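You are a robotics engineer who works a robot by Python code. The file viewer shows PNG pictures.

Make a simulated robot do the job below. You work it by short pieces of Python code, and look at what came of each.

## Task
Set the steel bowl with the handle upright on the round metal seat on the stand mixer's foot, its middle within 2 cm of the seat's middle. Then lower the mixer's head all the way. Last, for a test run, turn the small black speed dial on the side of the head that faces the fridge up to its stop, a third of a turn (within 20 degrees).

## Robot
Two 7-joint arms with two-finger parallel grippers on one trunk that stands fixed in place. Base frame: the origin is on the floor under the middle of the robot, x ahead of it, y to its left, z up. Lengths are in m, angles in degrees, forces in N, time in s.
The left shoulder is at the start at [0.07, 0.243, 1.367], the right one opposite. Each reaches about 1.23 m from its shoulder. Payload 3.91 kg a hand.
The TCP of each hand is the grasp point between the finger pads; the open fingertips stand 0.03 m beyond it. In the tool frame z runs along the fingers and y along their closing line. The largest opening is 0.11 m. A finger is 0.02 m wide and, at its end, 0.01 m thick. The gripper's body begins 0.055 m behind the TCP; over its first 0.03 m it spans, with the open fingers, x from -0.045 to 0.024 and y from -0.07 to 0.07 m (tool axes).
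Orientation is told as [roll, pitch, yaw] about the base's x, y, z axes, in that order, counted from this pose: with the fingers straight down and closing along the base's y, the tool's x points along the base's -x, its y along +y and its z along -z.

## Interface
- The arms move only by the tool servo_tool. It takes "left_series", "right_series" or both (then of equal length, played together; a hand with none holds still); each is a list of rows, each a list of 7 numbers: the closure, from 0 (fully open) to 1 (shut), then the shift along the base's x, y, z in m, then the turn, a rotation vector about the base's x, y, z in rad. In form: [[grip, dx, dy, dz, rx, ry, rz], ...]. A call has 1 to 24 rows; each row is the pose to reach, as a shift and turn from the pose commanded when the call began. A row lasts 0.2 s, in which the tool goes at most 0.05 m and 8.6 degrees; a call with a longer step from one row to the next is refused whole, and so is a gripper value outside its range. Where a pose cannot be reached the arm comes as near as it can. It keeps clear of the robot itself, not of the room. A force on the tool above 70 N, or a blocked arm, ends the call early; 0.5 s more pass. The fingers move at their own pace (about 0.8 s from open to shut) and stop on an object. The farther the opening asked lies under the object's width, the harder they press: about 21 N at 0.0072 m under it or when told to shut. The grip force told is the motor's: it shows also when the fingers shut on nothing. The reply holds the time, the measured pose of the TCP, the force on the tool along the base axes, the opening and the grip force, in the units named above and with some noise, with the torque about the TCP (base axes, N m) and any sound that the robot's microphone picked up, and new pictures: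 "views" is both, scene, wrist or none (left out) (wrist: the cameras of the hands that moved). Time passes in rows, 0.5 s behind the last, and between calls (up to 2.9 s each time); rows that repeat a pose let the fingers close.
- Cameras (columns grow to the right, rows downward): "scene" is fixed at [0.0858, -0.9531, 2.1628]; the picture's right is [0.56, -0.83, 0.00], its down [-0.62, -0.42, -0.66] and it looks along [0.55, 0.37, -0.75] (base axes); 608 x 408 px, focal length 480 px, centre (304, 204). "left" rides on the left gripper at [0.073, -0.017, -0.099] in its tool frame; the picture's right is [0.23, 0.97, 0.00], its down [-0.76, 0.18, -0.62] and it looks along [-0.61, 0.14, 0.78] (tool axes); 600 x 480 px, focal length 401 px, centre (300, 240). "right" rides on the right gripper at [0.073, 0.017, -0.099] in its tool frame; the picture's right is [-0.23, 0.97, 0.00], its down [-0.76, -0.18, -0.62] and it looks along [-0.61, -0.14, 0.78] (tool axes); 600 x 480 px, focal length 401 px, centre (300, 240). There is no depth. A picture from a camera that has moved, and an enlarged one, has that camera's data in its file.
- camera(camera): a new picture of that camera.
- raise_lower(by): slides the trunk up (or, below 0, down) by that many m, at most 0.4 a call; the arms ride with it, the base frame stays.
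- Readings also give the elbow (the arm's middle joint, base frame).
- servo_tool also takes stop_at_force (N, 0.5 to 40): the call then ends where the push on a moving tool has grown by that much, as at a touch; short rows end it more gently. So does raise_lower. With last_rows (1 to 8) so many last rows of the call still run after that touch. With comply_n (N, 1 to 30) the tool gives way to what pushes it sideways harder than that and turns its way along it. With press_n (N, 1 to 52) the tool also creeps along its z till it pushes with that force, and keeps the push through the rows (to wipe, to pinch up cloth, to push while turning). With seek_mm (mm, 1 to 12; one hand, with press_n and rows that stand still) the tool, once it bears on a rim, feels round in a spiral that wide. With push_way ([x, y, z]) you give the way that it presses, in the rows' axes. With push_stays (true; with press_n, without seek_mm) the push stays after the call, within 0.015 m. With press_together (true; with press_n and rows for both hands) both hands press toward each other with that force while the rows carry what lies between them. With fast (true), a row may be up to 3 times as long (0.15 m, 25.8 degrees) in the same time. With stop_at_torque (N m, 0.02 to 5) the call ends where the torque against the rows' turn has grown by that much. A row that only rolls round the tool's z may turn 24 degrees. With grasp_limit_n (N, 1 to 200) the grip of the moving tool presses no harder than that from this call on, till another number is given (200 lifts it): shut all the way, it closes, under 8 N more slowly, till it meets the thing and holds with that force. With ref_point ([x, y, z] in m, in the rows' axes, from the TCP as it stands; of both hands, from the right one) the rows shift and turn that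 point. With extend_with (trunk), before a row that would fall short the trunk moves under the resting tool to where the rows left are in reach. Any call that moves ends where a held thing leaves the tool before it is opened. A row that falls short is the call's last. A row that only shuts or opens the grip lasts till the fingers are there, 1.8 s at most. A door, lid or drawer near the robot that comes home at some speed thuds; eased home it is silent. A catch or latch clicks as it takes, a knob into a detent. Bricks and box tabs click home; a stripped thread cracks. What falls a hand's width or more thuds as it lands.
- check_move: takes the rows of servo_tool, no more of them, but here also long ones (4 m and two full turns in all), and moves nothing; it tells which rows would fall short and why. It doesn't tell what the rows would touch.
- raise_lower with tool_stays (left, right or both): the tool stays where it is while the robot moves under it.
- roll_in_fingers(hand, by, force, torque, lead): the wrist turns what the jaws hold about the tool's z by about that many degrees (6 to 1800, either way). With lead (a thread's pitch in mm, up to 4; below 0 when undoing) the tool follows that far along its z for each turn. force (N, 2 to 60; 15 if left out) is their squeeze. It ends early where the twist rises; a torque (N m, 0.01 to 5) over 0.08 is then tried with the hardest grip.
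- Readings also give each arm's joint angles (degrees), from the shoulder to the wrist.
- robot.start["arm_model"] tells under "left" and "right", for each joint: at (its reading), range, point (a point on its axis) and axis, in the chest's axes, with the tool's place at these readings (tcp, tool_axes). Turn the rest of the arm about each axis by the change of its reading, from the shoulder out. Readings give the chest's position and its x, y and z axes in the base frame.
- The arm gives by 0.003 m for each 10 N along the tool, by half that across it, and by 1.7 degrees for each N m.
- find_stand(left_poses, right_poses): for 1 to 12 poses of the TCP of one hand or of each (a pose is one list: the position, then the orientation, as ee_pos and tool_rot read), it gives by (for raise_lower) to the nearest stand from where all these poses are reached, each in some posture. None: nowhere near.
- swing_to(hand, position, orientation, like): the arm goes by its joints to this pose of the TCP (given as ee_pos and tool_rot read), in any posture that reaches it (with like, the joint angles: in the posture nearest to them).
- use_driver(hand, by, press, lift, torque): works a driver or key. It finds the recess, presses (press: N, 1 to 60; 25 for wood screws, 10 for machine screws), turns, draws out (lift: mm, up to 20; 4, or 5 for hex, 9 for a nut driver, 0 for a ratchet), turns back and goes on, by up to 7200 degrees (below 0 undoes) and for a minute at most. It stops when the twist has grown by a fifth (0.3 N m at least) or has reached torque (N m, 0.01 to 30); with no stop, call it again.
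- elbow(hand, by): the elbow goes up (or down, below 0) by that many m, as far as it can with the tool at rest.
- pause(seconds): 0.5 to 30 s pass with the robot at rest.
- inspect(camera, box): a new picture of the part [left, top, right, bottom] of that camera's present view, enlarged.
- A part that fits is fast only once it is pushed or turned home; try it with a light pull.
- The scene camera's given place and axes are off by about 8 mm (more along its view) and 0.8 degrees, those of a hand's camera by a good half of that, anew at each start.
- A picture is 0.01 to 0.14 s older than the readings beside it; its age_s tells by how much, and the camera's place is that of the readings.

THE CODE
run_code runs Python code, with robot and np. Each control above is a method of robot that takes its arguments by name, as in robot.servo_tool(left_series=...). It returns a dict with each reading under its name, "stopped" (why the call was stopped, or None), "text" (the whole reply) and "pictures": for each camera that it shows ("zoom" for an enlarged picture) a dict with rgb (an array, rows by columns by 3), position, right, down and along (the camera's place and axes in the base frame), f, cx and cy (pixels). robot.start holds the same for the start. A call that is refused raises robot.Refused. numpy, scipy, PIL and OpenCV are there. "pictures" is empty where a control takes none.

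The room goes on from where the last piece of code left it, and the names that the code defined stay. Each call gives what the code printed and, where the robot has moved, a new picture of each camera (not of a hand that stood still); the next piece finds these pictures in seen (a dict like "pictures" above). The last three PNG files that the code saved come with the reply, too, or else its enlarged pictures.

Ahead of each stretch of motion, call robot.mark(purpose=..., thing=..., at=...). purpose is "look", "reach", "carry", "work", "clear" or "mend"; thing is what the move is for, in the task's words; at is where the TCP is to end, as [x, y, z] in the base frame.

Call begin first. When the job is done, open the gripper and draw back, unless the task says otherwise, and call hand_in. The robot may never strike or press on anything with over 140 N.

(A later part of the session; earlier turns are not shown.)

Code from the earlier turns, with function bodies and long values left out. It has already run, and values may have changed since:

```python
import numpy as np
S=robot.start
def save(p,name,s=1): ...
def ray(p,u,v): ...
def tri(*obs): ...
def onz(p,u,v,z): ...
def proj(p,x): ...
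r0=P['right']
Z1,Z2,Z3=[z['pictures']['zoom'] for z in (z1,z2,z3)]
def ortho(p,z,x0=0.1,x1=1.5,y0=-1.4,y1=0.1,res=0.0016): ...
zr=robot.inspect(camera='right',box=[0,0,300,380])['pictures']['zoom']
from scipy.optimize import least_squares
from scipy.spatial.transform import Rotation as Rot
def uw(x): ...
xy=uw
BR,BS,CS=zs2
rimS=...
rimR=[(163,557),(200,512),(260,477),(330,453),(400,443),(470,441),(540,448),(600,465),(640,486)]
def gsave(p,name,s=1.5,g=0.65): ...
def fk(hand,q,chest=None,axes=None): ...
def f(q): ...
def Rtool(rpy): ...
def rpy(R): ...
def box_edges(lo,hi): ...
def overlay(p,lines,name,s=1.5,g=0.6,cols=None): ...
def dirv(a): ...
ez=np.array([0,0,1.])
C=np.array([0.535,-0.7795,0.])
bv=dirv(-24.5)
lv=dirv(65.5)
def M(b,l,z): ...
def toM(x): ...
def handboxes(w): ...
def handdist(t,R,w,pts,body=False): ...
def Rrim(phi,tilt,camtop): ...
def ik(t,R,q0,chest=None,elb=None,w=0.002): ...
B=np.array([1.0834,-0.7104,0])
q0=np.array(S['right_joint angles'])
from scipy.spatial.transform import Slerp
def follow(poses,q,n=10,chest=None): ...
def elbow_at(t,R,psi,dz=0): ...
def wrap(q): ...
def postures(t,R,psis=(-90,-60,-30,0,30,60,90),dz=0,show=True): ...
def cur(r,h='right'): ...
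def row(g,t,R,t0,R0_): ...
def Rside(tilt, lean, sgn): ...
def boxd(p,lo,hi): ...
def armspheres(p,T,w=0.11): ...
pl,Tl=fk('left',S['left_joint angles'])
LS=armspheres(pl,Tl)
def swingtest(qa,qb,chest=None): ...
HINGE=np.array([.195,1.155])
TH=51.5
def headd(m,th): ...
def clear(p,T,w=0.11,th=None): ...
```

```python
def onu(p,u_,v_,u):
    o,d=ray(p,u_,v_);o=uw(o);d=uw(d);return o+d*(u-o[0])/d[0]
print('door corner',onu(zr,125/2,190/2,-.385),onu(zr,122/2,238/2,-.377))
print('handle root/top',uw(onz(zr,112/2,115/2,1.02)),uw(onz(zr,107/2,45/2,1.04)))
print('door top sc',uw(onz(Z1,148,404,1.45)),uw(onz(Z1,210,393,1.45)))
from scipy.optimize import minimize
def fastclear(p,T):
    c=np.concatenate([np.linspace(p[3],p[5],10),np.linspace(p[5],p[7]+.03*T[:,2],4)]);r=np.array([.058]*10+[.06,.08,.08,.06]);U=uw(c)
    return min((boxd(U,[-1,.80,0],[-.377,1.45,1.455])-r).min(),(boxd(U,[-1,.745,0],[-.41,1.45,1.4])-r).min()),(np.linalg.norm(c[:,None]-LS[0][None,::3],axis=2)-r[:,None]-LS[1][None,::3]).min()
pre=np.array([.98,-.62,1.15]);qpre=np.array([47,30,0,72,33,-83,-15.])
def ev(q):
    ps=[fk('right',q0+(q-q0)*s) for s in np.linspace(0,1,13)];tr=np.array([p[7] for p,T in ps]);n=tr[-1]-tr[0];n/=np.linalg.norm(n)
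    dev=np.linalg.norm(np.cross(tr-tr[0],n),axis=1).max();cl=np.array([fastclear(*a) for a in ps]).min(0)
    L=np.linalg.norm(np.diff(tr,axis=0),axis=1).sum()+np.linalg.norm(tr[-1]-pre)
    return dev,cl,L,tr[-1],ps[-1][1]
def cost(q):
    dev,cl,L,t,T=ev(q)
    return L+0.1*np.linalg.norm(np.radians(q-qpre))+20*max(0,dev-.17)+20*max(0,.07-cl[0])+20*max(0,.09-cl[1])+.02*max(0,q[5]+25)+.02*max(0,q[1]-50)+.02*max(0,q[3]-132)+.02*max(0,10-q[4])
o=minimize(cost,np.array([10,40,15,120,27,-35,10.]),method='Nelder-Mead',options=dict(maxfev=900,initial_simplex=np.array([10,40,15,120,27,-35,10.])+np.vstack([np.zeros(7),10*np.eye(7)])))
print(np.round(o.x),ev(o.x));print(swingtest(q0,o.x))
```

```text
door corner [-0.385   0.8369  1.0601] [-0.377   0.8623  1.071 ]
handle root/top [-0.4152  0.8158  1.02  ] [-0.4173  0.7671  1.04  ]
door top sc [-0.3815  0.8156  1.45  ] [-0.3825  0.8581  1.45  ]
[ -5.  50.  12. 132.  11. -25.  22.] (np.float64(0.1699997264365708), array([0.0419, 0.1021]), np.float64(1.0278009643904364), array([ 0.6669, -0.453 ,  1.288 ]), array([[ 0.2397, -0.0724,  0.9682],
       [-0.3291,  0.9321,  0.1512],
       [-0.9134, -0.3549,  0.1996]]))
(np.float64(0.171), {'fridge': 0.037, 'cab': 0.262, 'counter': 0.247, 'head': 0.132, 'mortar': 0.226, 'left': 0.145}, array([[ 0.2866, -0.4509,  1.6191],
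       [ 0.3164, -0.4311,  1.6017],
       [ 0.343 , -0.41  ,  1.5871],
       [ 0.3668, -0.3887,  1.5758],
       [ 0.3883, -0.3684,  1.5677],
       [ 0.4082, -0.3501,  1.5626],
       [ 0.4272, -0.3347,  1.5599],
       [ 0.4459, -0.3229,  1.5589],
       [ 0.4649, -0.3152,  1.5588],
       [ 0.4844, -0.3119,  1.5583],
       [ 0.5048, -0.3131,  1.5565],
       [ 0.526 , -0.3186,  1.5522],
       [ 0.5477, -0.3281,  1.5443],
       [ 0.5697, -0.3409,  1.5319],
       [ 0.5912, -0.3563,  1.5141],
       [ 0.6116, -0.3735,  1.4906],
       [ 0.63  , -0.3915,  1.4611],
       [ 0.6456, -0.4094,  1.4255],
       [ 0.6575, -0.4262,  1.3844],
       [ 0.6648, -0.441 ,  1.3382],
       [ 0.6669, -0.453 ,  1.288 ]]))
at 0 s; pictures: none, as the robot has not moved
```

```python
def fastclear(p,T):
    c=np.concatenate([np.linspace(p[3],p[5],14),np.linspace(p[5],p[7]+.03*T[:,2],4)]);r=np.array([.058]*14+[.06,.08,.08,.06]);U=uw(c)
    return min((boxd(U,[-1,.815,0],[-.377,1.45,1.455])-r).min(),(boxd(U,[-.44,.755,0],[-.405,1.45,1.42])-r).min()),(np.linalg.norm(c[:,None]-LS[0][None,::3],axis=2)-r[:,None]-LS[1][None,::3]).min()
def cost(q):
    dev,cl,L,t,T=ev(q)
    return L+0.2*np.linalg.norm(np.radians(q-qpre))+20*max(0,dev-.182)+30*max(0,.06-cl[0])+20*max(0,.08-cl[1])+.02*max(0,q[5]+30)+.02*max(0,q[1]-45)+.02*max(0,q[3]-135)
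o=minimize(cost,o.x,method='Nelder-Mead',options=dict(maxfev=1200,initial_simplex=o.x+np.vstack([np.zeros(7),-8*np.eye(7)])))
print(np.round(o.x),ev(o.x));qs=o.x.copy()
for s in np.linspace(0,1,11):
    p,T=fk('right',q0+(qs-q0)*s);print(round(s,1),'tcp',p[7],'elb uw',uw(p[3]),'wr uw',uw(p[5]),np.round(fastclear(p,T),3))
```

```text
[ -9.  45.  22. 142.  15. -30. -16.] (np.float64(0.18199999911036657), array([0.0599, 0.1045]), np.float64(1.063571898844494), array([ 0.5904, -0.4436,  1.3428]), array([[ 0.256 ,  0.1509,  0.9548],
       [-0.7831,  0.6115,  0.1134],
       [-0.5667, -0.7768,  0.2747]]))
0.0 tcp [ 0.2866 -0.4509  1.6191] elb uw [-0.5642  0.4258  1.606 ] wr uw [-0.1165  0.5201  1.8091] [0.328 0.348]
0.1 tcp [ 0.3398 -0.4013  1.5835] elb uw [-0.546  0.492  1.57 ] wr uw [-0.0895  0.5575  1.7647] [0.254 0.29 ]
0.2 tcp [ 0.3778 -0.3514  1.5629] elb uw [-0.5261  0.548   1.5223] wr uw [-0.0664  0.5887  1.7161] [0.183 0.24 ]
0.3 tcp [ 0.4068 -0.311   1.557 ] elb uw [-0.5058  0.5916  1.4645] wr uw [-0.0475  0.6135  1.6645] [0.117 0.193]
0.4 tcp [ 0.4333 -0.2873  1.5608] elb uw [-0.4865  0.6213  1.3989] wr uw [-0.0331  0.6321  1.6107] [0.075 0.153]
0.5 tcp [ 0.4625 -0.2839  1.5658] elb uw [-0.469   0.6358  1.3281] wr uw [-0.0232  0.6445  1.5556] [0.06  0.121]
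0.6 tcp [ 0.4958 -0.3001  1.5623] elb uw [-0.454   0.6347  1.2548] wr uw [-0.018   0.6508  1.5001] [0.061 0.103]
0.7 tcp [ 0.5312 -0.3315  1.5413] elb uw [-0.4419  0.6178  1.1821] wr uw [-0.0172  0.6512  1.445 ] [0.077 0.114]
0.8 tcp [ 0.5635 -0.3712  1.4974] elb uw [-0.4325  0.5857  1.113 ] wr uw [-0.0208  0.6458  1.3912] [0.106 0.161]
0.9 tcp [ 0.5855 -0.4111  1.4299] elb uw [-0.4255  0.5395  1.0501] wr uw [-0.0283  0.6347  1.3395] [0.147 0.235]
1.0 tcp [ 0.5904 -0.4436  1.3428] elb uw [-0.4203  0.4808  0.996 ] wr uw [-0.0396  0.6181  1.2906] [0.195 0.324]
at 0 s; pictures: none, as the robot has not moved
```

```python
for q in ([-2,44,15,134,18,-35,0],[-4,44,22,134,20,-32,0],[-4,46,18,132,22,-30,0],[-6,46,20,134,22,-32,0],[-3,45,20,128,22,-28,0]):
    e=ev(np.array(q,float));print(q,round(e[0],3),e[1],round(e[2],3),e[3],e[4][:,2],rpy(e[4]))
```

```text
[-2, 44, 15, 134, 18, -35, 0] 0.182 [0.0508 0.1012] 1.059 [ 0.6606 -0.4622  1.298 ] [0.9869 0.0659 0.1476] [-105.9096  -57.4112  107.3245]
[-4, 44, 22, 134, 20, -32, 0] 0.19 [0.052  0.1107] 1.068 [ 0.6404 -0.5053  1.3348] [0.9728 0.024  0.2306] [-114.8419  -56.7028  112.5665]
[-4, 46, 18, 132, 22, -30, 0] 0.184 [0.0501 0.1086] 1.055 [ 0.661  -0.4876  1.306 ] [0.9799 0.0883 0.179 ] [-109.7353  -57.9928  112.071 ]
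[-6, 46, 20, 134, 22, -32, 0] 0.189 [0.0526 0.1065] 1.066 [ 0.6449 -0.4879  1.3071] [0.9842 0.0734 0.1614] [-107.6087  -57.7584  109.291 ]
[-3, 45, 20, 128, 22, -28, 0] 0.19 [0.0468 0.1187] 1.059 [ 0.6759 -0.5333  1.3081] [0.978  0.0259 0.207 ] [-113.8639  -59.2309  112.3302]
at 0 s; pictures: none, as the robot has not moved
```

```python
qs=np.array([-2,44,15,134,18,-35,0.]);p,T=fk('right',qs)
G=B+.099*dirv(95)+ez*1.045
robot.mark(purpose='reach',thing='steel bowl with the handle',at=G.tolist())
r=robot.swing_to(hand='right',position=p[7].tolist(),orientation=rpy(T).tolist(),like=qs.tolist());print(r['text'])
```

```text
time: 6.8
left_ee_pos: [0.6337, -0.1018, 1.6397]
left_tool_rot: [0.1, 0.2, 0.0]
left_ft_force: [-0.6, 0.3, -0.3]
left_ft_torque: [0.0, -0.02, 0.01]
left_grip_width: 0.1103
left_finger_force: 0.0
left_joint angles: [131.3, 17.2, -91.4, 88.5, -50.6, 100.9, -105.1]
left_elbow: [0.4677, 0.368, 1.7169]
right_ee_pos: [0.6606, -0.4617, 1.2974]
right_tool_rot: [-105.5, -57.3, 106.9]
right_ft_force: [0.2, -0.7, 1.0]
right_ft_torque: [0.0, 0.01, 0.04]
right_grip_width: 0.1101
right_finger_force: 0.1
right_joint angles: [43.4, 92.8, -57.2, 135.6, -33.1, -44.8, 83.5]
right_elbow: [0.0863, -0.7846, 1.3807]
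trunk travel left (down, up): [-0.812, 0.128]
chest position: [0.01, -0.006, 1.3655]
chest axes: [[1.0, 0.0, -0.007], [0.0, 1.0, 0.0041], [0.007, -0.0041, 1.0]]
at 7 s; pictures: scene, right
```

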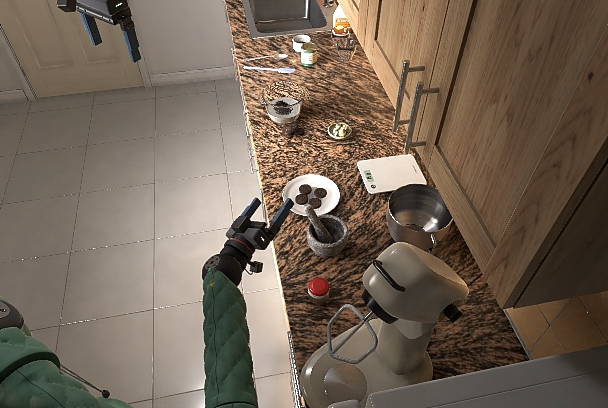

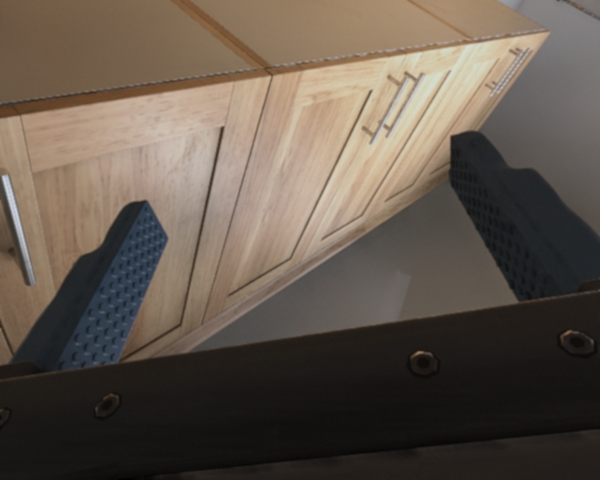

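```python
def clear(p,T,w=0.11,th=None):
    c,r=armspheres(p,T,w);U=uw(c);m=toM(c)
    d=dict(fridge=min((boxd(U,[-1,.815,0],[-.377,1.45,1.455])-r).min(),(boxd(U,[-.44,.755,0],[-.405,1.45,1.42])-r).min()),cab=(boxd(U,[-.29,1.11,1.46],[1.5,1.5,2.3])-r).min(),
      counter=(boxd(U,[-.29,.81,0],[2,1.5,.91])-r).min(),head=(headd(m,TH if th is None else th)-r).min(),mortar=(boxd(c,[.82,-.56,.9],[.95,-.41,1.075])-r).min())
    return {k:round(float(v),3) for k,v in d.items()}
def now(r): return fk('right',r['right_joint angles'],r['chest position'],r['chest axes'])
print(now(r)[0],clear(*now(r)))
t0,Rc=cur(r)
for psi,q,m in postures(t0,Rc,(0,-20,-40,-60,-75),show=False):
    if q[5]<0 and abs(q[2])<100: p,T=fk('right',q);print(psi,np.round(q),p[3],clear(p,T))
h1=robot.inspect(camera='scene',box=[180,185,320,300])['pictures']['zoom']
overlay(h1,[e@Rc.T+t0 for lo,hi in handboxes(.11) for e in box_edges(lo,hi)],'o1.png',2,0.5);gsave(h1,'o2.png',2,.5)
```

```text
[[ 0.0727 -0.1569  1.366 ]
 [ 0.0727 -0.2436  1.366 ]
 [ 0.0673 -0.4056  1.3717]
 [ 0.0905 -0.7853  1.3761]
 [ 0.2276 -0.703   1.34  ]
 [ 0.4661 -0.4704  1.2745]
 [ 0.5203 -0.4668  1.2828]
 [ 0.6535 -0.4579  1.303 ]] {'fridge': 0.073, 'cab': 0.291, 'counter': 0.284, 'head': 0.159, 'mortar': 0.233}
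0 [-26.  84.  16. 134. -29. -40.  74.] [ 0.0803 -0.7817  1.3094] {'fridge': 0.079, 'cab': 0.286, 'counter': 0.278, 'head': 0.148, 'mortar': 0.224}
-20 [-11.  67.  10. 134. -11. -34.  44.] [ 0.0661 -0.7415  1.1547] {'fridge': 0.11, 'cab': 0.286, 'counter': 0.278, 'head': 0.145, 'mortar': 0.224}
-40 [ -4.  49.  14. 134.  12. -34.  10.] [ 0.0812 -0.6577  1.0185] {'fridge': 0.163, 'cab': 0.286, 'counter': 0.249, 'head': 0.154, 'mortar': 0.224}
-60 [  3.  32.  19. 134.  29. -41. -20.] [ 0.124  -0.5405  0.9175] {'fridge': 0.241, 'cab': 0.286, 'counter': 0.245, 'head': 0.168, 'mortar': 0.224}
-75 [  8.  20.  23. 134.  37. -48. -37.] [ 0.1711 -0.4391  0.8723] {'fridge': 0.315, 'cab': 0.286, 'counter': 0.251, 'head': 0.177, 'mortar': 0.224}
at 7 s; pictures: o1.png, o2.png
```

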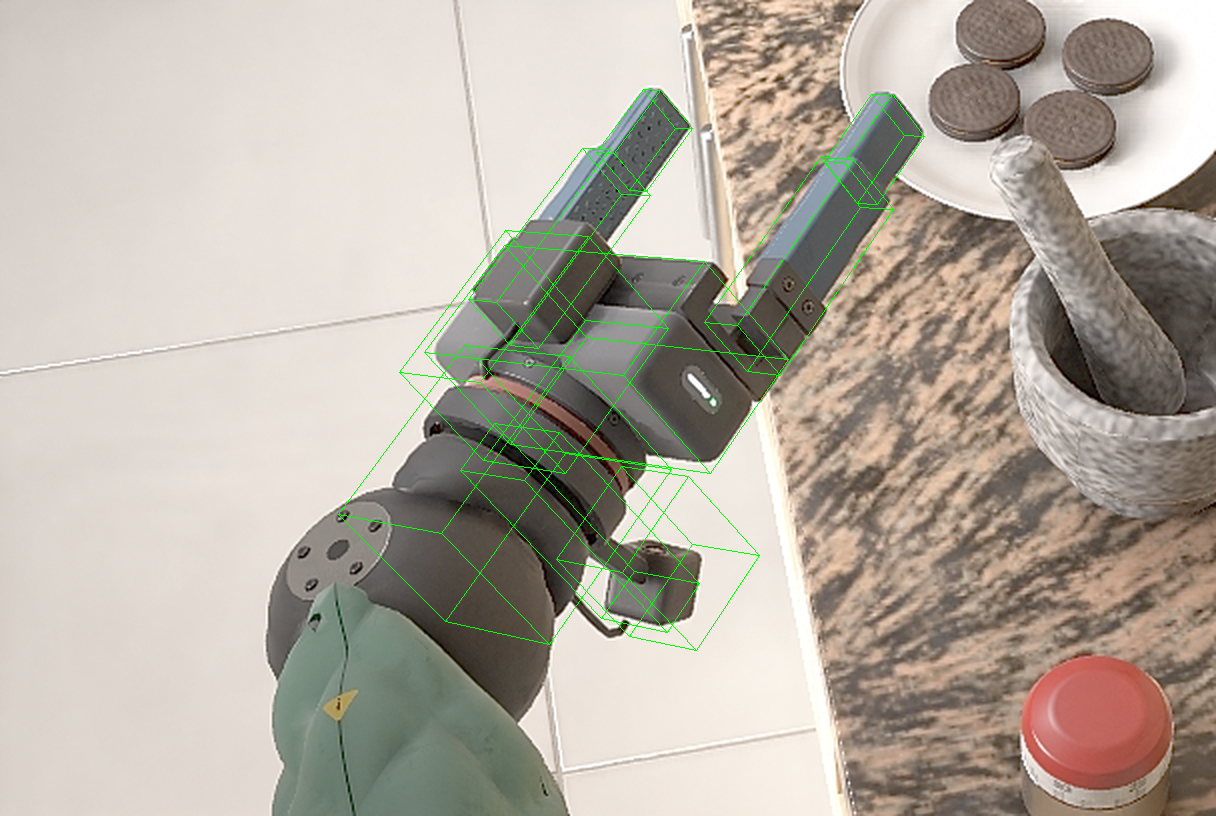

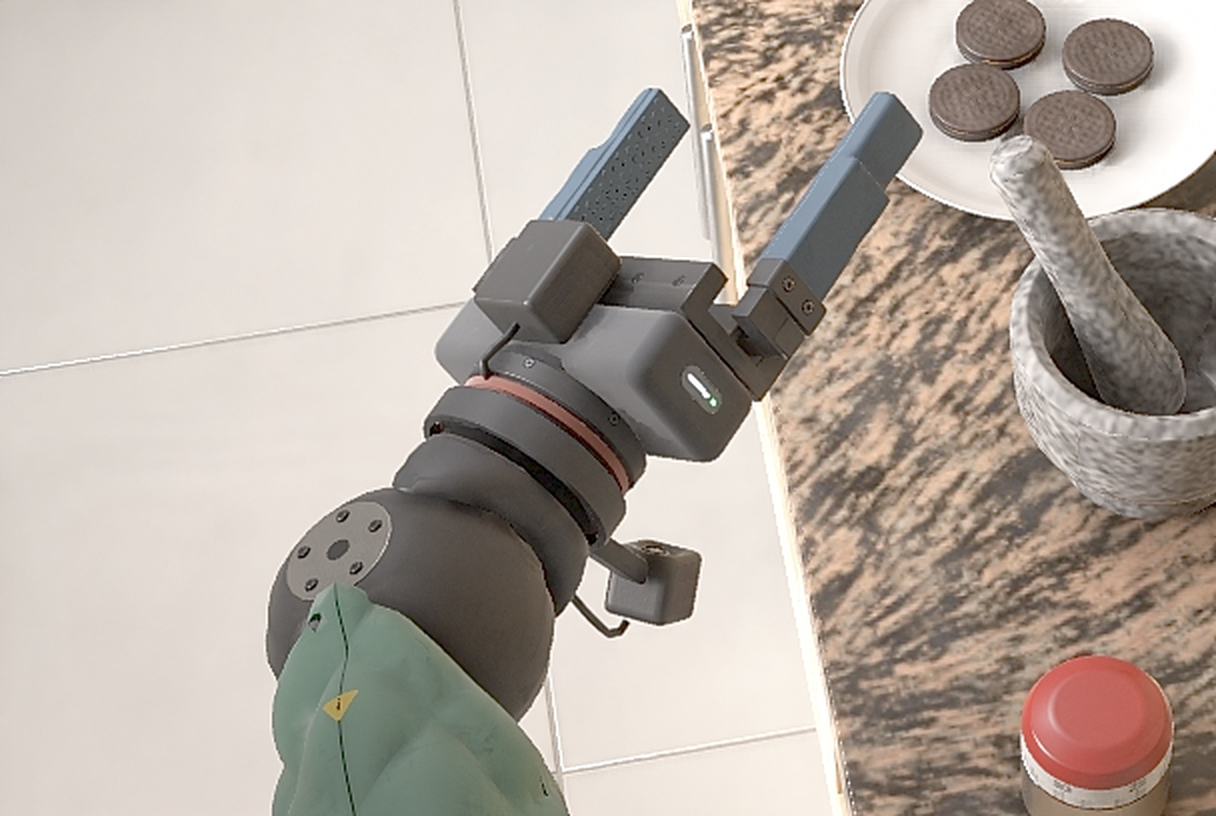

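```python
def rep(r):
    print('stopped:',r['stopped'])
    print('\n'.join(l for l in r['text'].split('\n') if not l.startswith('left_') and not l.startswith('chest axes')))
r=robot.elbow(hand='right',by=-0.47);rep(r);print(clear(*now(r)))
```

```text
Traceback (most recent call last):
  File "code19", line 5, in <module>
    r=robot.elbow(hand='right',by=-0.47);rep(r);print(clear(*now(r)))
Refused: -0.47 is not a number from -0.4 to 0.4
at 7 s; pictures: none, as the robot has not moved
```

```python
r=robot.elbow(hand='right',by=-0.4);rep(r);print(clear(*now(r)))
```

```text
stopped: None
time: 11.1
right_ee_pos: [0.6608, -0.4619, 1.297]
right_tool_rot: [-105.5, -57.3, 106.9]
right_ft_force: [-1.0, 0.5, -0.3]
right_ft_torque: [0.01, 0.0, 0.0]
right_grip_width: 0.1101
right_finger_force: 0.1
right_joint angles: [119.4, 93.1, -131.2, 135.5, -30.7, -42.7, 78.6]
right_elbow: [0.0817, -0.7846, 1.3438]
right hand out of reach, approached as far as the arm can: row 1
trunk travel left (down, up): [-0.812, 0.128]
chest position: [0.0103, -0.006, 1.3656]
{'fridge': 0.076, 'cab': 0.29, 'counter': 0.284, 'head': 0.156, 'mortar': 0.232}
at 11 s; pictures: scene
```

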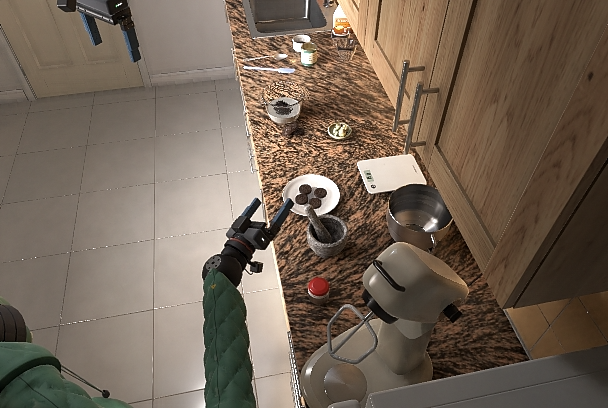

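```python
h1=robot.inspect(camera='scene',box=[150,240,400,408])['pictures']['zoom']
p,T=now(r)
fa=p[5]+(p[4]-p[5])/np.linalg.norm(p[4]-p[5])*0.5
overlay(h1,[np.array([p[3],p[5]]),np.array([fa,p[5]])]+[xy(np.array([[-.1,w_,1.33],[-.5,w_,1.33]])) for w_ in (.65,.70,.75)],'o1.png',1.5,cols=['lime','red','cyan','cyan','cyan'])
print(uw(p),uw(fa))
for z in (1.1,1.13,1.2): print(proj(r0,xy([-.416,.767,z])),proj(r0,xy([-.416,.815,z])))
print(ev(np.array([43.4, 92.8, -57.2, 135.6, -33.1, -44.8, 83.5]))[:3])
```

```text
[[-0.0593  0.1626  1.3661]
 [-0.1206  0.2239  1.3661]
 [-0.2406  0.333   1.3617]
 [-0.496   0.6144  1.3438]
 [-0.3393  0.6549  1.3176]
 [-0.0026  0.6633  1.2749]
 [ 0.0382  0.6991  1.2831]
 [ 0.1385  0.7872  1.3033]] [-0.4985  0.6509  1.3378]
[21.4052 26.6736] [16.1012 58.3428]
[ 8.9999 31.4341] [ 4.043  64.2296]
[-24.7443  44.3834] [-28.518  80.126]
(np.float64(0.09242940692449488), array([0.0734, 0.1997]), np.float64(0.9289540188690477))
at 11 s; pictures: o1.png
```

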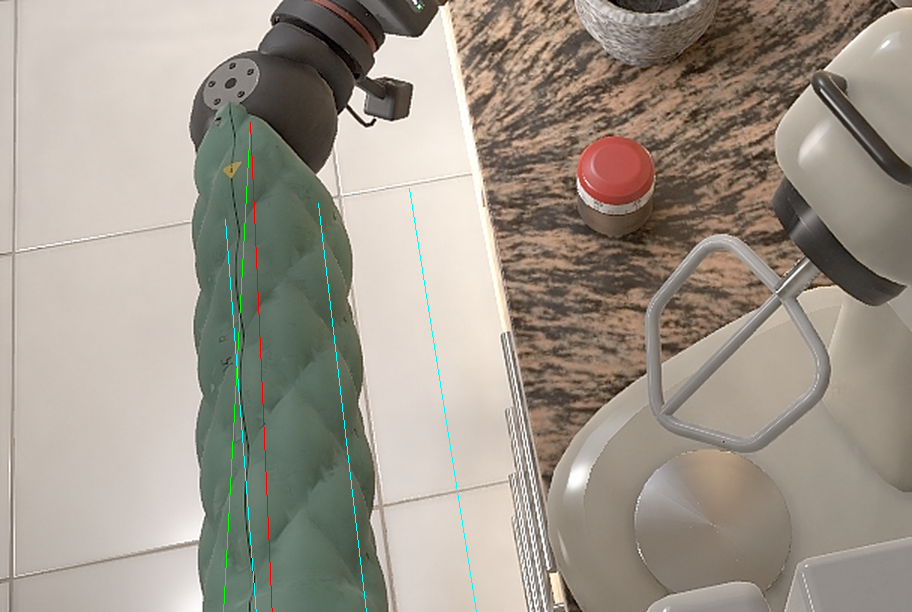

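```python
CMD=[fk('right',qs)[0][7],fk('right',qs)[1]]
def mkrows(poses,grips,base=None):
    t0,Rb=base or CMD
    if np.isscalar(grips): grips=[grips]*len(poses)
    return [row(g,t,R,t0,Rb) for (t,R),g in zip(poses,grips)]
def go(poses,grips,**kw):
    global r
    r=robot.servo_tool(right_series=mkrows(poses,grips),**kw)
    if r['stopped'] or 'out of reach' in r['text']: CMD[:]=cur(r)
    else: CMD[:]=poses[-1]
    rep(r);return r
def lin(a,b,n,ease=False):
    sl=Slerp([0,1],Rot.from_matrix([a[1],b[1]]));ss=np.linspace(0,1,n+1)[1:]
    if ease: ss=0.5*ss+0.5*(3*ss**2-2*ss**3)
    return [(a[0]+(b[0]-a[0])*s,sl(min(1,s)).as_matrix()) for s in ss]
q=np.array(r['right_joint angles']);q2=q+[0,-4.8,0,3,0,0,0]
dw=fk('right',q2)[0][5]-fk('right',q)[0][5];print(dw);dw[2]=0
ps=lin(CMD,(CMD[0]+dw,CMD[1]),3)
go(ps,[.1,.2,.3]);print(uw(now(r)[0]))
```

```text
[-0.0023  0.0447  0.0122]
stopped: None
time: 12.1
right_ee_pos: [0.6593, -0.4173, 1.2982]
right_tool_rot: [-105.4, -57.5, 106.9]
right_ft_force: [-0.8, -0.5, 0.0]
right_ft_torque: [-0.01, 0.0, -0.02]
right_grip_width: 0.0771
right_finger_force: 0.0
right_joint angles: [117.5, 88.3, -130.5, 138.4, -28.9, -49.8, 78.0]
right_elbow: [0.1194, -0.7819, 1.3639]
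right joints allow a turn about the tool's z of: [90.0, -250.0]
trunk travel left (down, up): [-0.812, 0.128]
chest position: [0.0091, -0.0052, 1.3637]
[[-0.0596  0.1611  1.3643]
 [-0.121   0.2224  1.3643]
 [-0.2327  0.3401  1.3665]
 [-0.4672  0.6395  1.3632]
 [-0.3077  0.6608  1.3315]
 [ 0.0258  0.6283  1.2768]
 [ 0.0666  0.664   1.285 ]
 [ 0.1671  0.752   1.3049]]
at 12 s; pictures: scene, right
```

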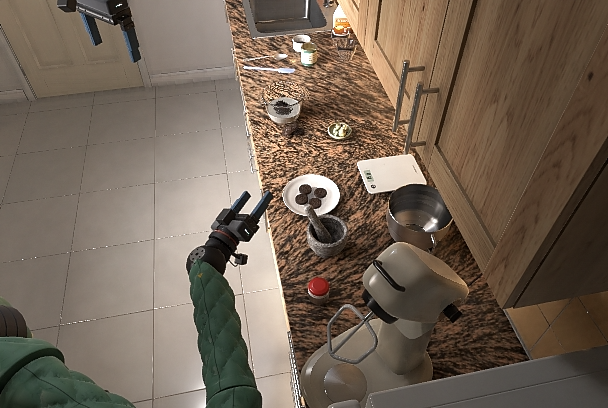

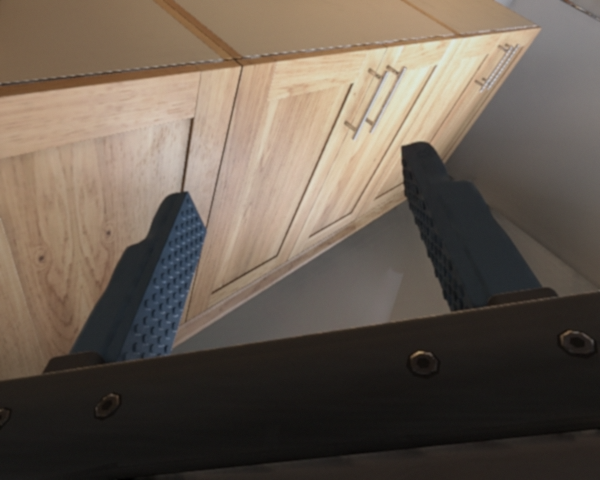

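```python
r=robot.elbow(hand='right',by=-0.4);rep(r);print(clear(*now(r)))
```

```text
stopped: None
time: 18.0
right_ee_pos: [0.6585, -0.4173, 1.2974]
right_tool_rot: [-105.3, -57.5, 106.7]
right_ft_force: [0.1, -0.4, -0.1]
right_ft_torque: [-0.02, 0.03, -0.01]
right_grip_width: 0.0771
right_finger_force: 0.0
right_joint angles: [-1.5, 80.2, -6.4, 138.3, -22.4, -44.8, 63.8]
right_elbow: [0.1054, -0.7754, 1.2665]
right hand out of reach, approached as far as the arm can: row 1
trunk travel left (down, up): [-0.809, 0.131]
chest position: [0.0085, -0.0048, 1.3628]
{'fridge': 0.072, 'cab': 0.322, 'counter': 0.294, 'head': 0.171, 'mortar': 0.24}
at 18 s; pictures: scene
```

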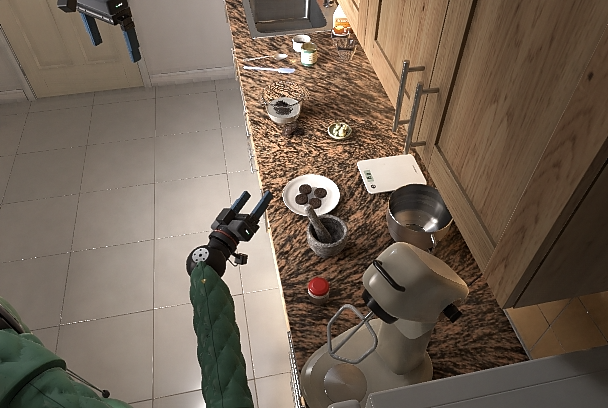

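```python
r=robot.elbow(hand='right',by=-0.37);rep(r);print(clear(*now(r)))
```

```text
stopped: None
time: 21.4
right_ee_pos: [0.6589, -0.4177, 1.2967]
right_tool_rot: [-105.4, -57.4, 106.9]
right_ft_force: [0.2, 0.0, 0.1]
right_ft_torque: [-0.01, 0.01, -0.01]
right_grip_width: 0.0771
right_finger_force: 0.0
right_joint angles: [5.8, 24.8, 16.8, 138.3, 26.5, -47.0, -23.9]
right_elbow: [0.1549, -0.4791, 0.8825]
trunk travel left (down, up): [-0.809, 0.131]
chest position: [0.0102, -0.0024, 1.3624]
{'fridge': 0.29, 'cab': 0.322, 'counter': 0.263, 'head': 0.218, 'mortar': 0.239}
at 21 s; pictures: scene
```

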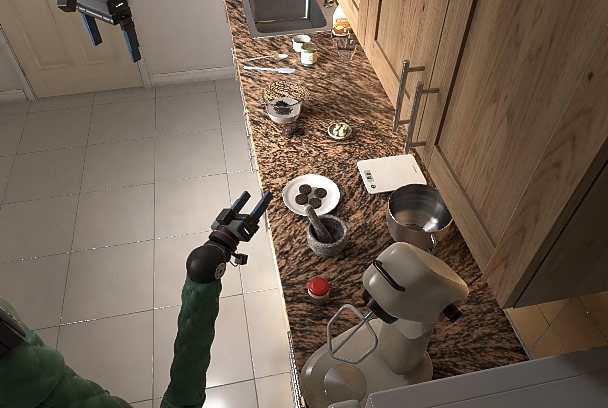

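```python
PHI=100;TILT=38
Rg=Rrim(PHI,TILT,0);G=B+.099*dirv(PHI)+ez*1.045;pre=G-.10*Rg[:,2]
def bez(pts,s):
    pts=[np.array(p,float) for p in pts]
    while len(pts)>1: pts=[a+(b-a)*s for a,b in zip(pts[:-1],pts[1:])]
    return pts[0]
def curve(pts,Ra,Rb,n,rs=lambda s:s):
    sl=Slerp([0,1],Rot.from_matrix([Ra,Rb]));return [(bez(pts,s),sl(float(np.clip(rs(s),0,1))).as_matrix()) for s in np.linspace(0,1,n+1)[1:]]
def sim(poses,w=.06,th=None,show=3):
    q=np.array(r['right_joint angles']);ch=np.array(r['chest position']);mn={}
    for i,(t,R) in enumerate(poses):
        q,p,e=ik(t,R,q,ch);c=clear(*fk('right',q,ch),w=w,th=th)
        for k,v in c.items(): mn[k]=min(mn.get(k,9),v)
        if i%show==0 or i==len(poses)-1: print(i,np.round(q),p[3],c)
    return mn
ps=curve([CMD[0],pre-.16*Rg[:,2]+[0,.03,0],pre],CMD[1],Rg,14)
mn=sim(ps);ck=robot.check_move(right_series=mkrows(ps+[(G,Rg)],.5))['text'];print(ck)
if min(mn.values())>.04 and 'fall short' not in ck:
    robot.mark(purpose='reach',thing='steel bowl with the handle',at=G.tolist())
    go(ps[:6],np.linspace(.33,.5,6))
    if r['right_joint angles'][1]<42 and not r['stopped']:
        go(ps[6:],.5);print(clear(*now(r)))
```

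```text
0 [  9.  27.  17. 132.  29. -49. -23.] [ 0.1811 -0.4944  0.8968] {'fridge': 0.268, 'cab': 0.299, 'counter': 0.234, 'head': 0.183, 'mortar': 0.213}
3 [ 18.  32.  14. 118.  34. -57. -21.] [ 0.247  -0.5311  0.9402] {'fridge': 0.224, 'cab': 0.226, 'counter': 0.177, 'head': 0.117, 'mortar': 0.16}
6 [ 27.  34.   9. 103.  37. -65. -20.] [ 0.3085 -0.5474  0.9838] {'fridge': 0.215, 'cab': 0.193, 'counter': 0.146, 'head': 0.086, 'mortar': 0.113}
9 [ 36.  34.   4.  87.  39. -72. -20.] [ 0.3674 -0.5466  1.0267] {'fridge': 0.234, 'cab': 0.154, 'counter': 0.136, 'head': 0.084, 'mortar': 0.083}
12 [ 46.  33.  -0.  71.  39. -79. -21.] [ 0.4232 -0.533   1.071 ] {'fridge': 0.265, 'cab': 0.134, 'counter': 0.144, 'head': 0.1, 'mortar': 0.062}
13 [ 48.  32.  -2.  65.  39. -80. -21.] [ 0.4412 -0.5262  1.0868] {'fridge': 0.278, 'cab': 0.138, 'counter': 0.152, 'head': 0.107, 'mortar': 0.06}
every row is in reach
stopped: None
time: 23.7
right_ee_pos: [0.847, -0.549, 1.2409]
right_tool_rot: [-47.5, -63.2, 52.3]
right_ft_force: [-0.1, 0.4, -0.1]
right_ft_torque: [-0.01, 0.02, 0.03]
right_grip_width: 0.0553
right_finger_force: 0.1
right_joint angles: [23.8, 33.6, 10.9, 109.5, 35.8, -63.1, -19.5]
right_elbow: [0.2823, -0.5472, 0.9714]
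right joints allow a turn about the tool's z of: [220.0, -210.0]
trunk travel left (down, up): [-0.809, 0.131]
chest position: [0.0118, -0.0041, 1.363]
stopped: None
time: 26.4
right_ee_pos: [1.0065, -0.6235, 1.1235]
right_tool_rot: [-0.1, -38.0, 10.2]
right_ft_force: [0.4, 0.4, -0.3]
right_ft_torque: [0.02, 0.02, 0.01]
right_grip_width: 0.0553
right_finger_force: 0.1
right_joint angles: [47.5, 32.8, -2.1, 68.2, 39.3, -81.0, -19.3]
right_elbow: [0.4309, -0.5328, 1.0848]
right joints allow a turn about the tool's z of: [250.0, -160.0]
trunk travel left (down, up): [-0.809, 0.131]
chest position: [0.015, -0.0046, 1.3632]
{'fridge': 0.269, 'cab': 0.133, 'counter': 0.146, 'head': 0.102, 'mortar': 0.055}
at 26 s; pictures: scene, right
```

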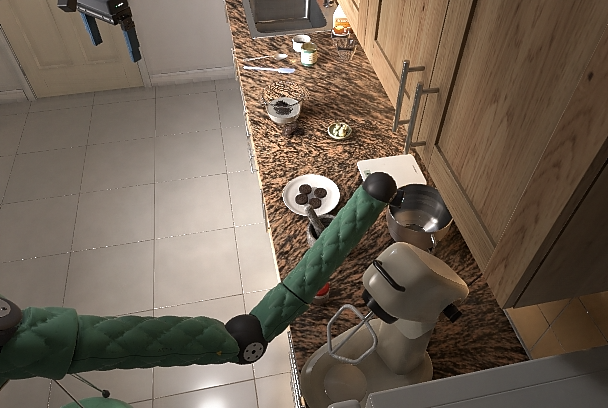

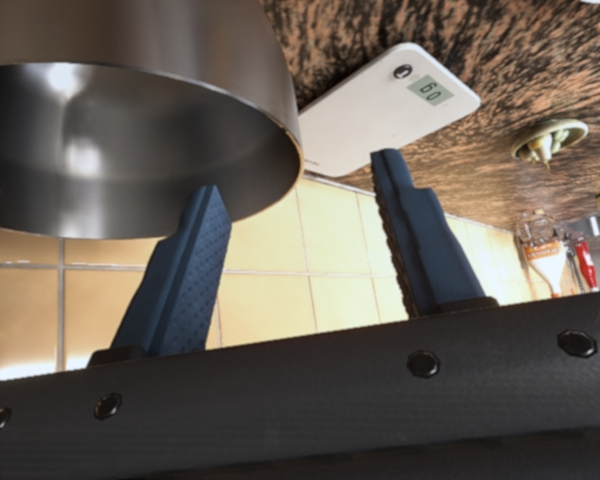

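```python
W1=seen['right']
rimW=[(0,64),(60,62),(130,67),(190,81),(245,101),(285,129),(302,160),(292,188),(255,213),(165,237),(90,239),(40,235),(0,228)]
def f(q,sets):
    r=[]
    for p,pts,s in sets:
        for u,v in pts:
            x=onz(p,u/s,v/s,q[2]);r.append(np.hypot(*(x[:2]-q[:2]))-q[3])
    return r
for sets in ([(BS,rimS,1.5),(W1,rimW,1)],[(BS,rimS,1.5),(BR,rimR,1.5),(W1,rimW,1)]):
    o=least_squares(f,[1.1,-0.7,1.05,0.1],args=(sets,));print(o.x,np.abs(o.fun).max())
def circ(c,rad,a=np.array([1.,0,0]),b=np.array([0,1.,0])): t=np.linspace(0,2*np.pi,60)[:,None];return np.array(c)+rad*(np.cos(t)*a+np.sin(t)*b)
overlay(W1,[circ(o.x[:3],o.x[3]),circ([1.0834,-.7104,1.0684],.098),circ(o.x[:3]-.04*ez,o.x[3]+.004),G],'o1.png',1.5,.8,['lime','cyan','yellow','red'])
```

```text
[ 1.0878 -0.711   1.0628  0.0985] 0.004596610098453677
[ 1.0884 -0.7107  1.063   0.0979] 0.004986694046153817
at 26 s; pictures: o1.png
```

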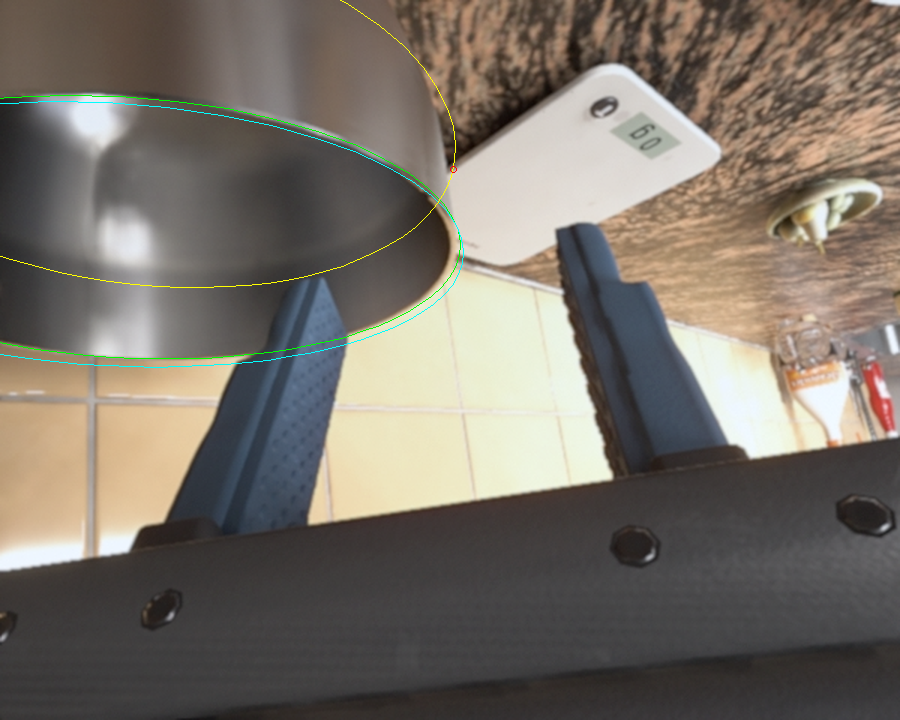

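```python
B=np.array([1.088,-0.7113,0]);G=B+.0955*dirv(PHI)+ez*1.044
robot.mark(purpose='reach',thing='steel bowl with the handle',at=G.tolist())
go(lin(CMD,(G,Rg),7,True),np.linspace(.5,.68,7))
if not r['stopped'] and np.linalg.norm(r['right_ft_force'])<4:
    go([(G,Rg)]*5,[.8,.9,1,1,1])
```

```text
stopped: None
time: 28.2
right_ee_pos: [1.0706, -0.6176, 1.0432]
right_tool_rot: [0.2, -37.7, 10.0]
right_ft_force: [0.4, -0.4, -0.4]
right_ft_torque: [-0.01, 0.0, -0.01]
right_grip_width: 0.0355
right_finger_force: 0.1
right_joint angles: [53.0, 28.6, -5.0, 51.0, 37.4, -70.5, -25.3]
right_elbow: [0.4707, -0.5024, 1.1074]
right joints allow a turn about the tool's z of: [230.0, -150.0]
trunk travel left (down, up): [-0.809, 0.131]
chest position: [0.0147, -0.0029, 1.3629]
stopped: None
time: 30.0
right_ee_pos: [1.0704, -0.6177, 1.0435]
right_tool_rot: [-0.2, -37.8, 10.0]
right_ft_force: [-1.8, 0.9, 1.1]
right_mean force: [-0.96, 0.29, 0.01]
right_ft_torque: [-0.2, 0.06, -0.2]
right_grip_width: 0.0066
right_finger_force: 20.8
right_joint angles: [52.8, 28.6, -5.0, 51.3, 37.1, -70.2, -24.9]
right_elbow: [0.4727, -0.5011, 1.106]
right joints allow a turn about the tool's z of: [230.0, -150.0]
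trunk travel left (down, up): [-0.809, 0.131]
chest position: [0.014, -0.0037, 1.3638]
at 30 s; pictures: scene, right
```

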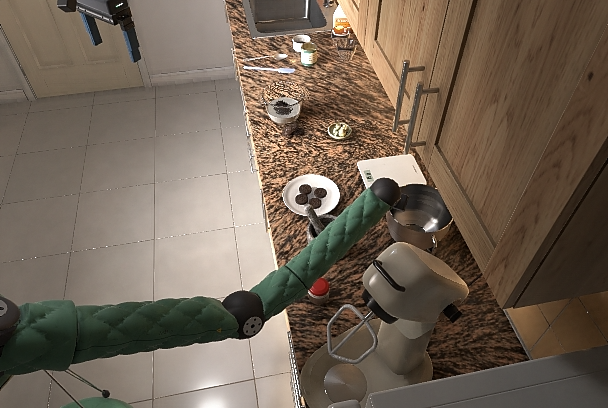

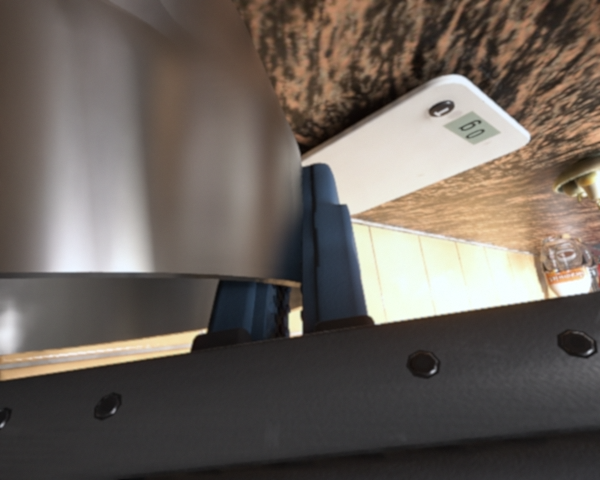

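```python
W2=seen['right'];gpose=cur(r)
PHF=42;Rp=Rrim(PHF,TILT,0);Pp=C+.0955*dirv(PHF)+ez*1.088
robot.mark(purpose='carry',thing='steel bowl with the handle',at=Pp.tolist())
go(curve([G,G+.02*ez,G+.09*ez,G+[-.04,.012,.125]],Rg,Rg,8),1)
zb=robot.inspect(camera='scene',box=[360,155,480,265])['pictures']['zoom'];gsave(zb,'o1.png')
```

```text
stopped: None
time: 32.1
right_ee_pos: [1.0317, -0.6051, 1.1676]
right_tool_rot: [1.2, -38.0, 9.3]
right_ft_force: [-0.1, -0.7, -5.2]
right_ft_torque: [0.49, 0.1, -0.01]
right_grip_width: 0.008
right_finger_force: 21.1
right_joint angles: [53.0, 31.4, -3.7, 65.2, 38.4, -83.1, -18.3]
right_elbow: [0.4612, -0.5214, 1.114]
right joints allow a turn about the tool's z of: [240.0, -160.0]
trunk travel left (down, up): [-0.809, 0.131]
chest position: [0.0154, -0.0049, 1.3638]
at 32 s; pictures: scene, right, o1.png
```

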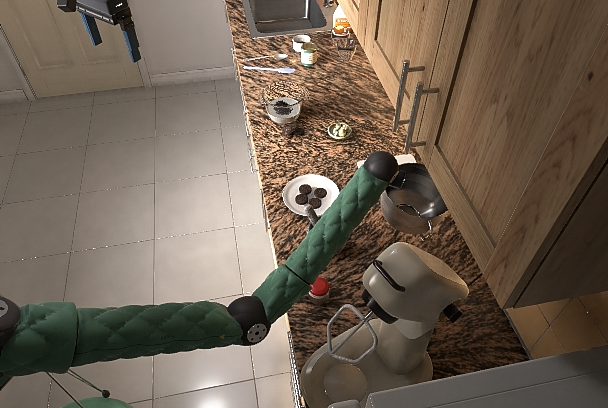

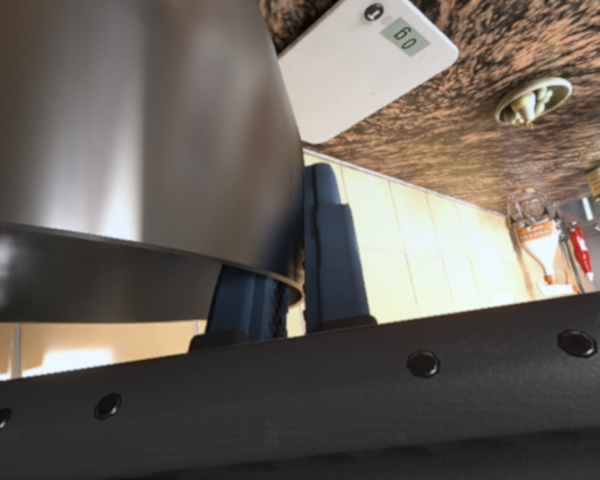

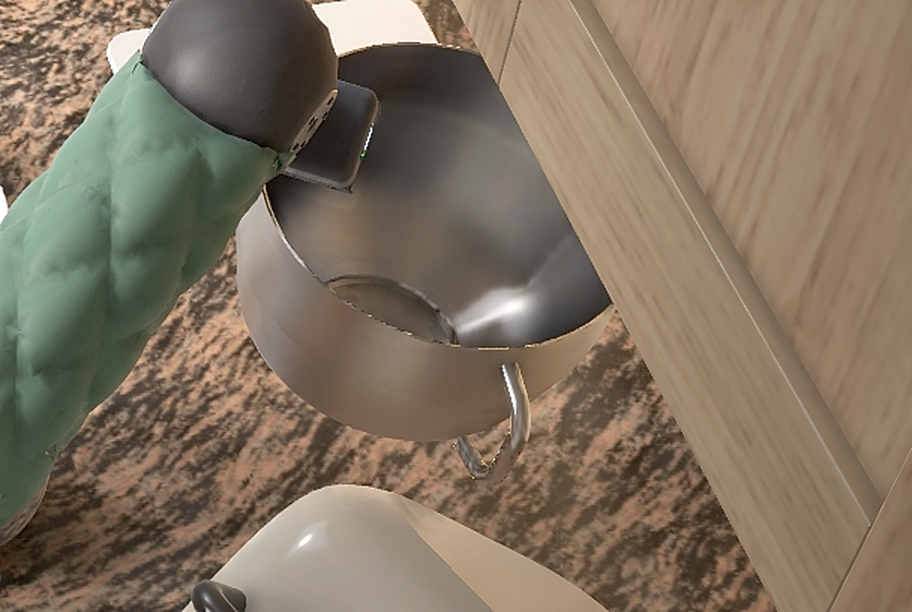

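```python
W3=seen['right'];W3b=robot.camera(camera='right')['pictures']['right']
print(np.abs(np.asarray(W3['rgb'],float)-W3b['rgb']).mean())
gsave(W3b,'o2.png',2)
def fitrim(sets,c0,rad=0.0975):
    def f(q):
        n=np.array([q[3],q[4],1.]);n/=np.linalg.norm(n);a=np.cross(n,[0,1,0]);a/=np.linalg.norm(a);b=np.cross(n,a)
        t=np.linspace(0,2*np.pi,721)[:,None];cc=q[:3]+rad*(np.cos(t)*a+np.sin(t)*b);res=[]
        for p,pts,s in sets:
            for u,v in pts:
                o,d=ray(p,u/s,v/s);i=np.argmin(np.linalg.norm(np.cross(cc-o,d),axis=1));tg=np.cross(n,cc[i]-q[:3]);m=np.cross(d,tg);m/=np.linalg.norm(m)
                res.append((cc[i]-o)@m)
        return res
    o=least_squares(f,list(c0)+[0,0],diff_step=1e-4,x_scale=[1,1,1,10,10]);n=np.array([o.x[3],o.x[4],1.]);n/=np.linalg.norm(n)
    print('rim',o.x[:3],'n',n,'tilt',np.degrees(np.arccos(n[2])),'res',np.abs(o.fun).max());return o.x[:3],n
def ncirc(c,n,rad): a=np.cross(n,[0.1,1,0.2]);a/=np.linalg.norm(a);return circ(c,rad,a,np.cross(n,a))
rimW3=[(0,222),(60,229),(130,240),(200,255),(250,268),(290,284),(100,322),(20,322),(190,319)]
rimS3=[(265,190),(275,225),(300,262),(335,295),(385,323),(440,343),(500,348),(555,339),(600,314),(340,55),(400,44),(460,48)]
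cb,nb=fitrim([(W3,rimW3,1),(zb,rimS3,1.5)],[1.05,-.7,1.17])
overlay(W3b,[ncirc(cb,nb,.0975)],'o2.png',1.5);overlay(zb,[ncirc(cb,nb,.0975),ncirc(cb-.15*nb,nb,.045)],'o1.png',1.5)
```

```text
5.303486111111111
rim [ 1.0466 -0.7004  1.172 ] n [-0.0255 -0.1509  0.9882] tilt 8.80322952384972 res 0.0014172814673400888
at 32 s; pictures: o2.png, o1.png
```

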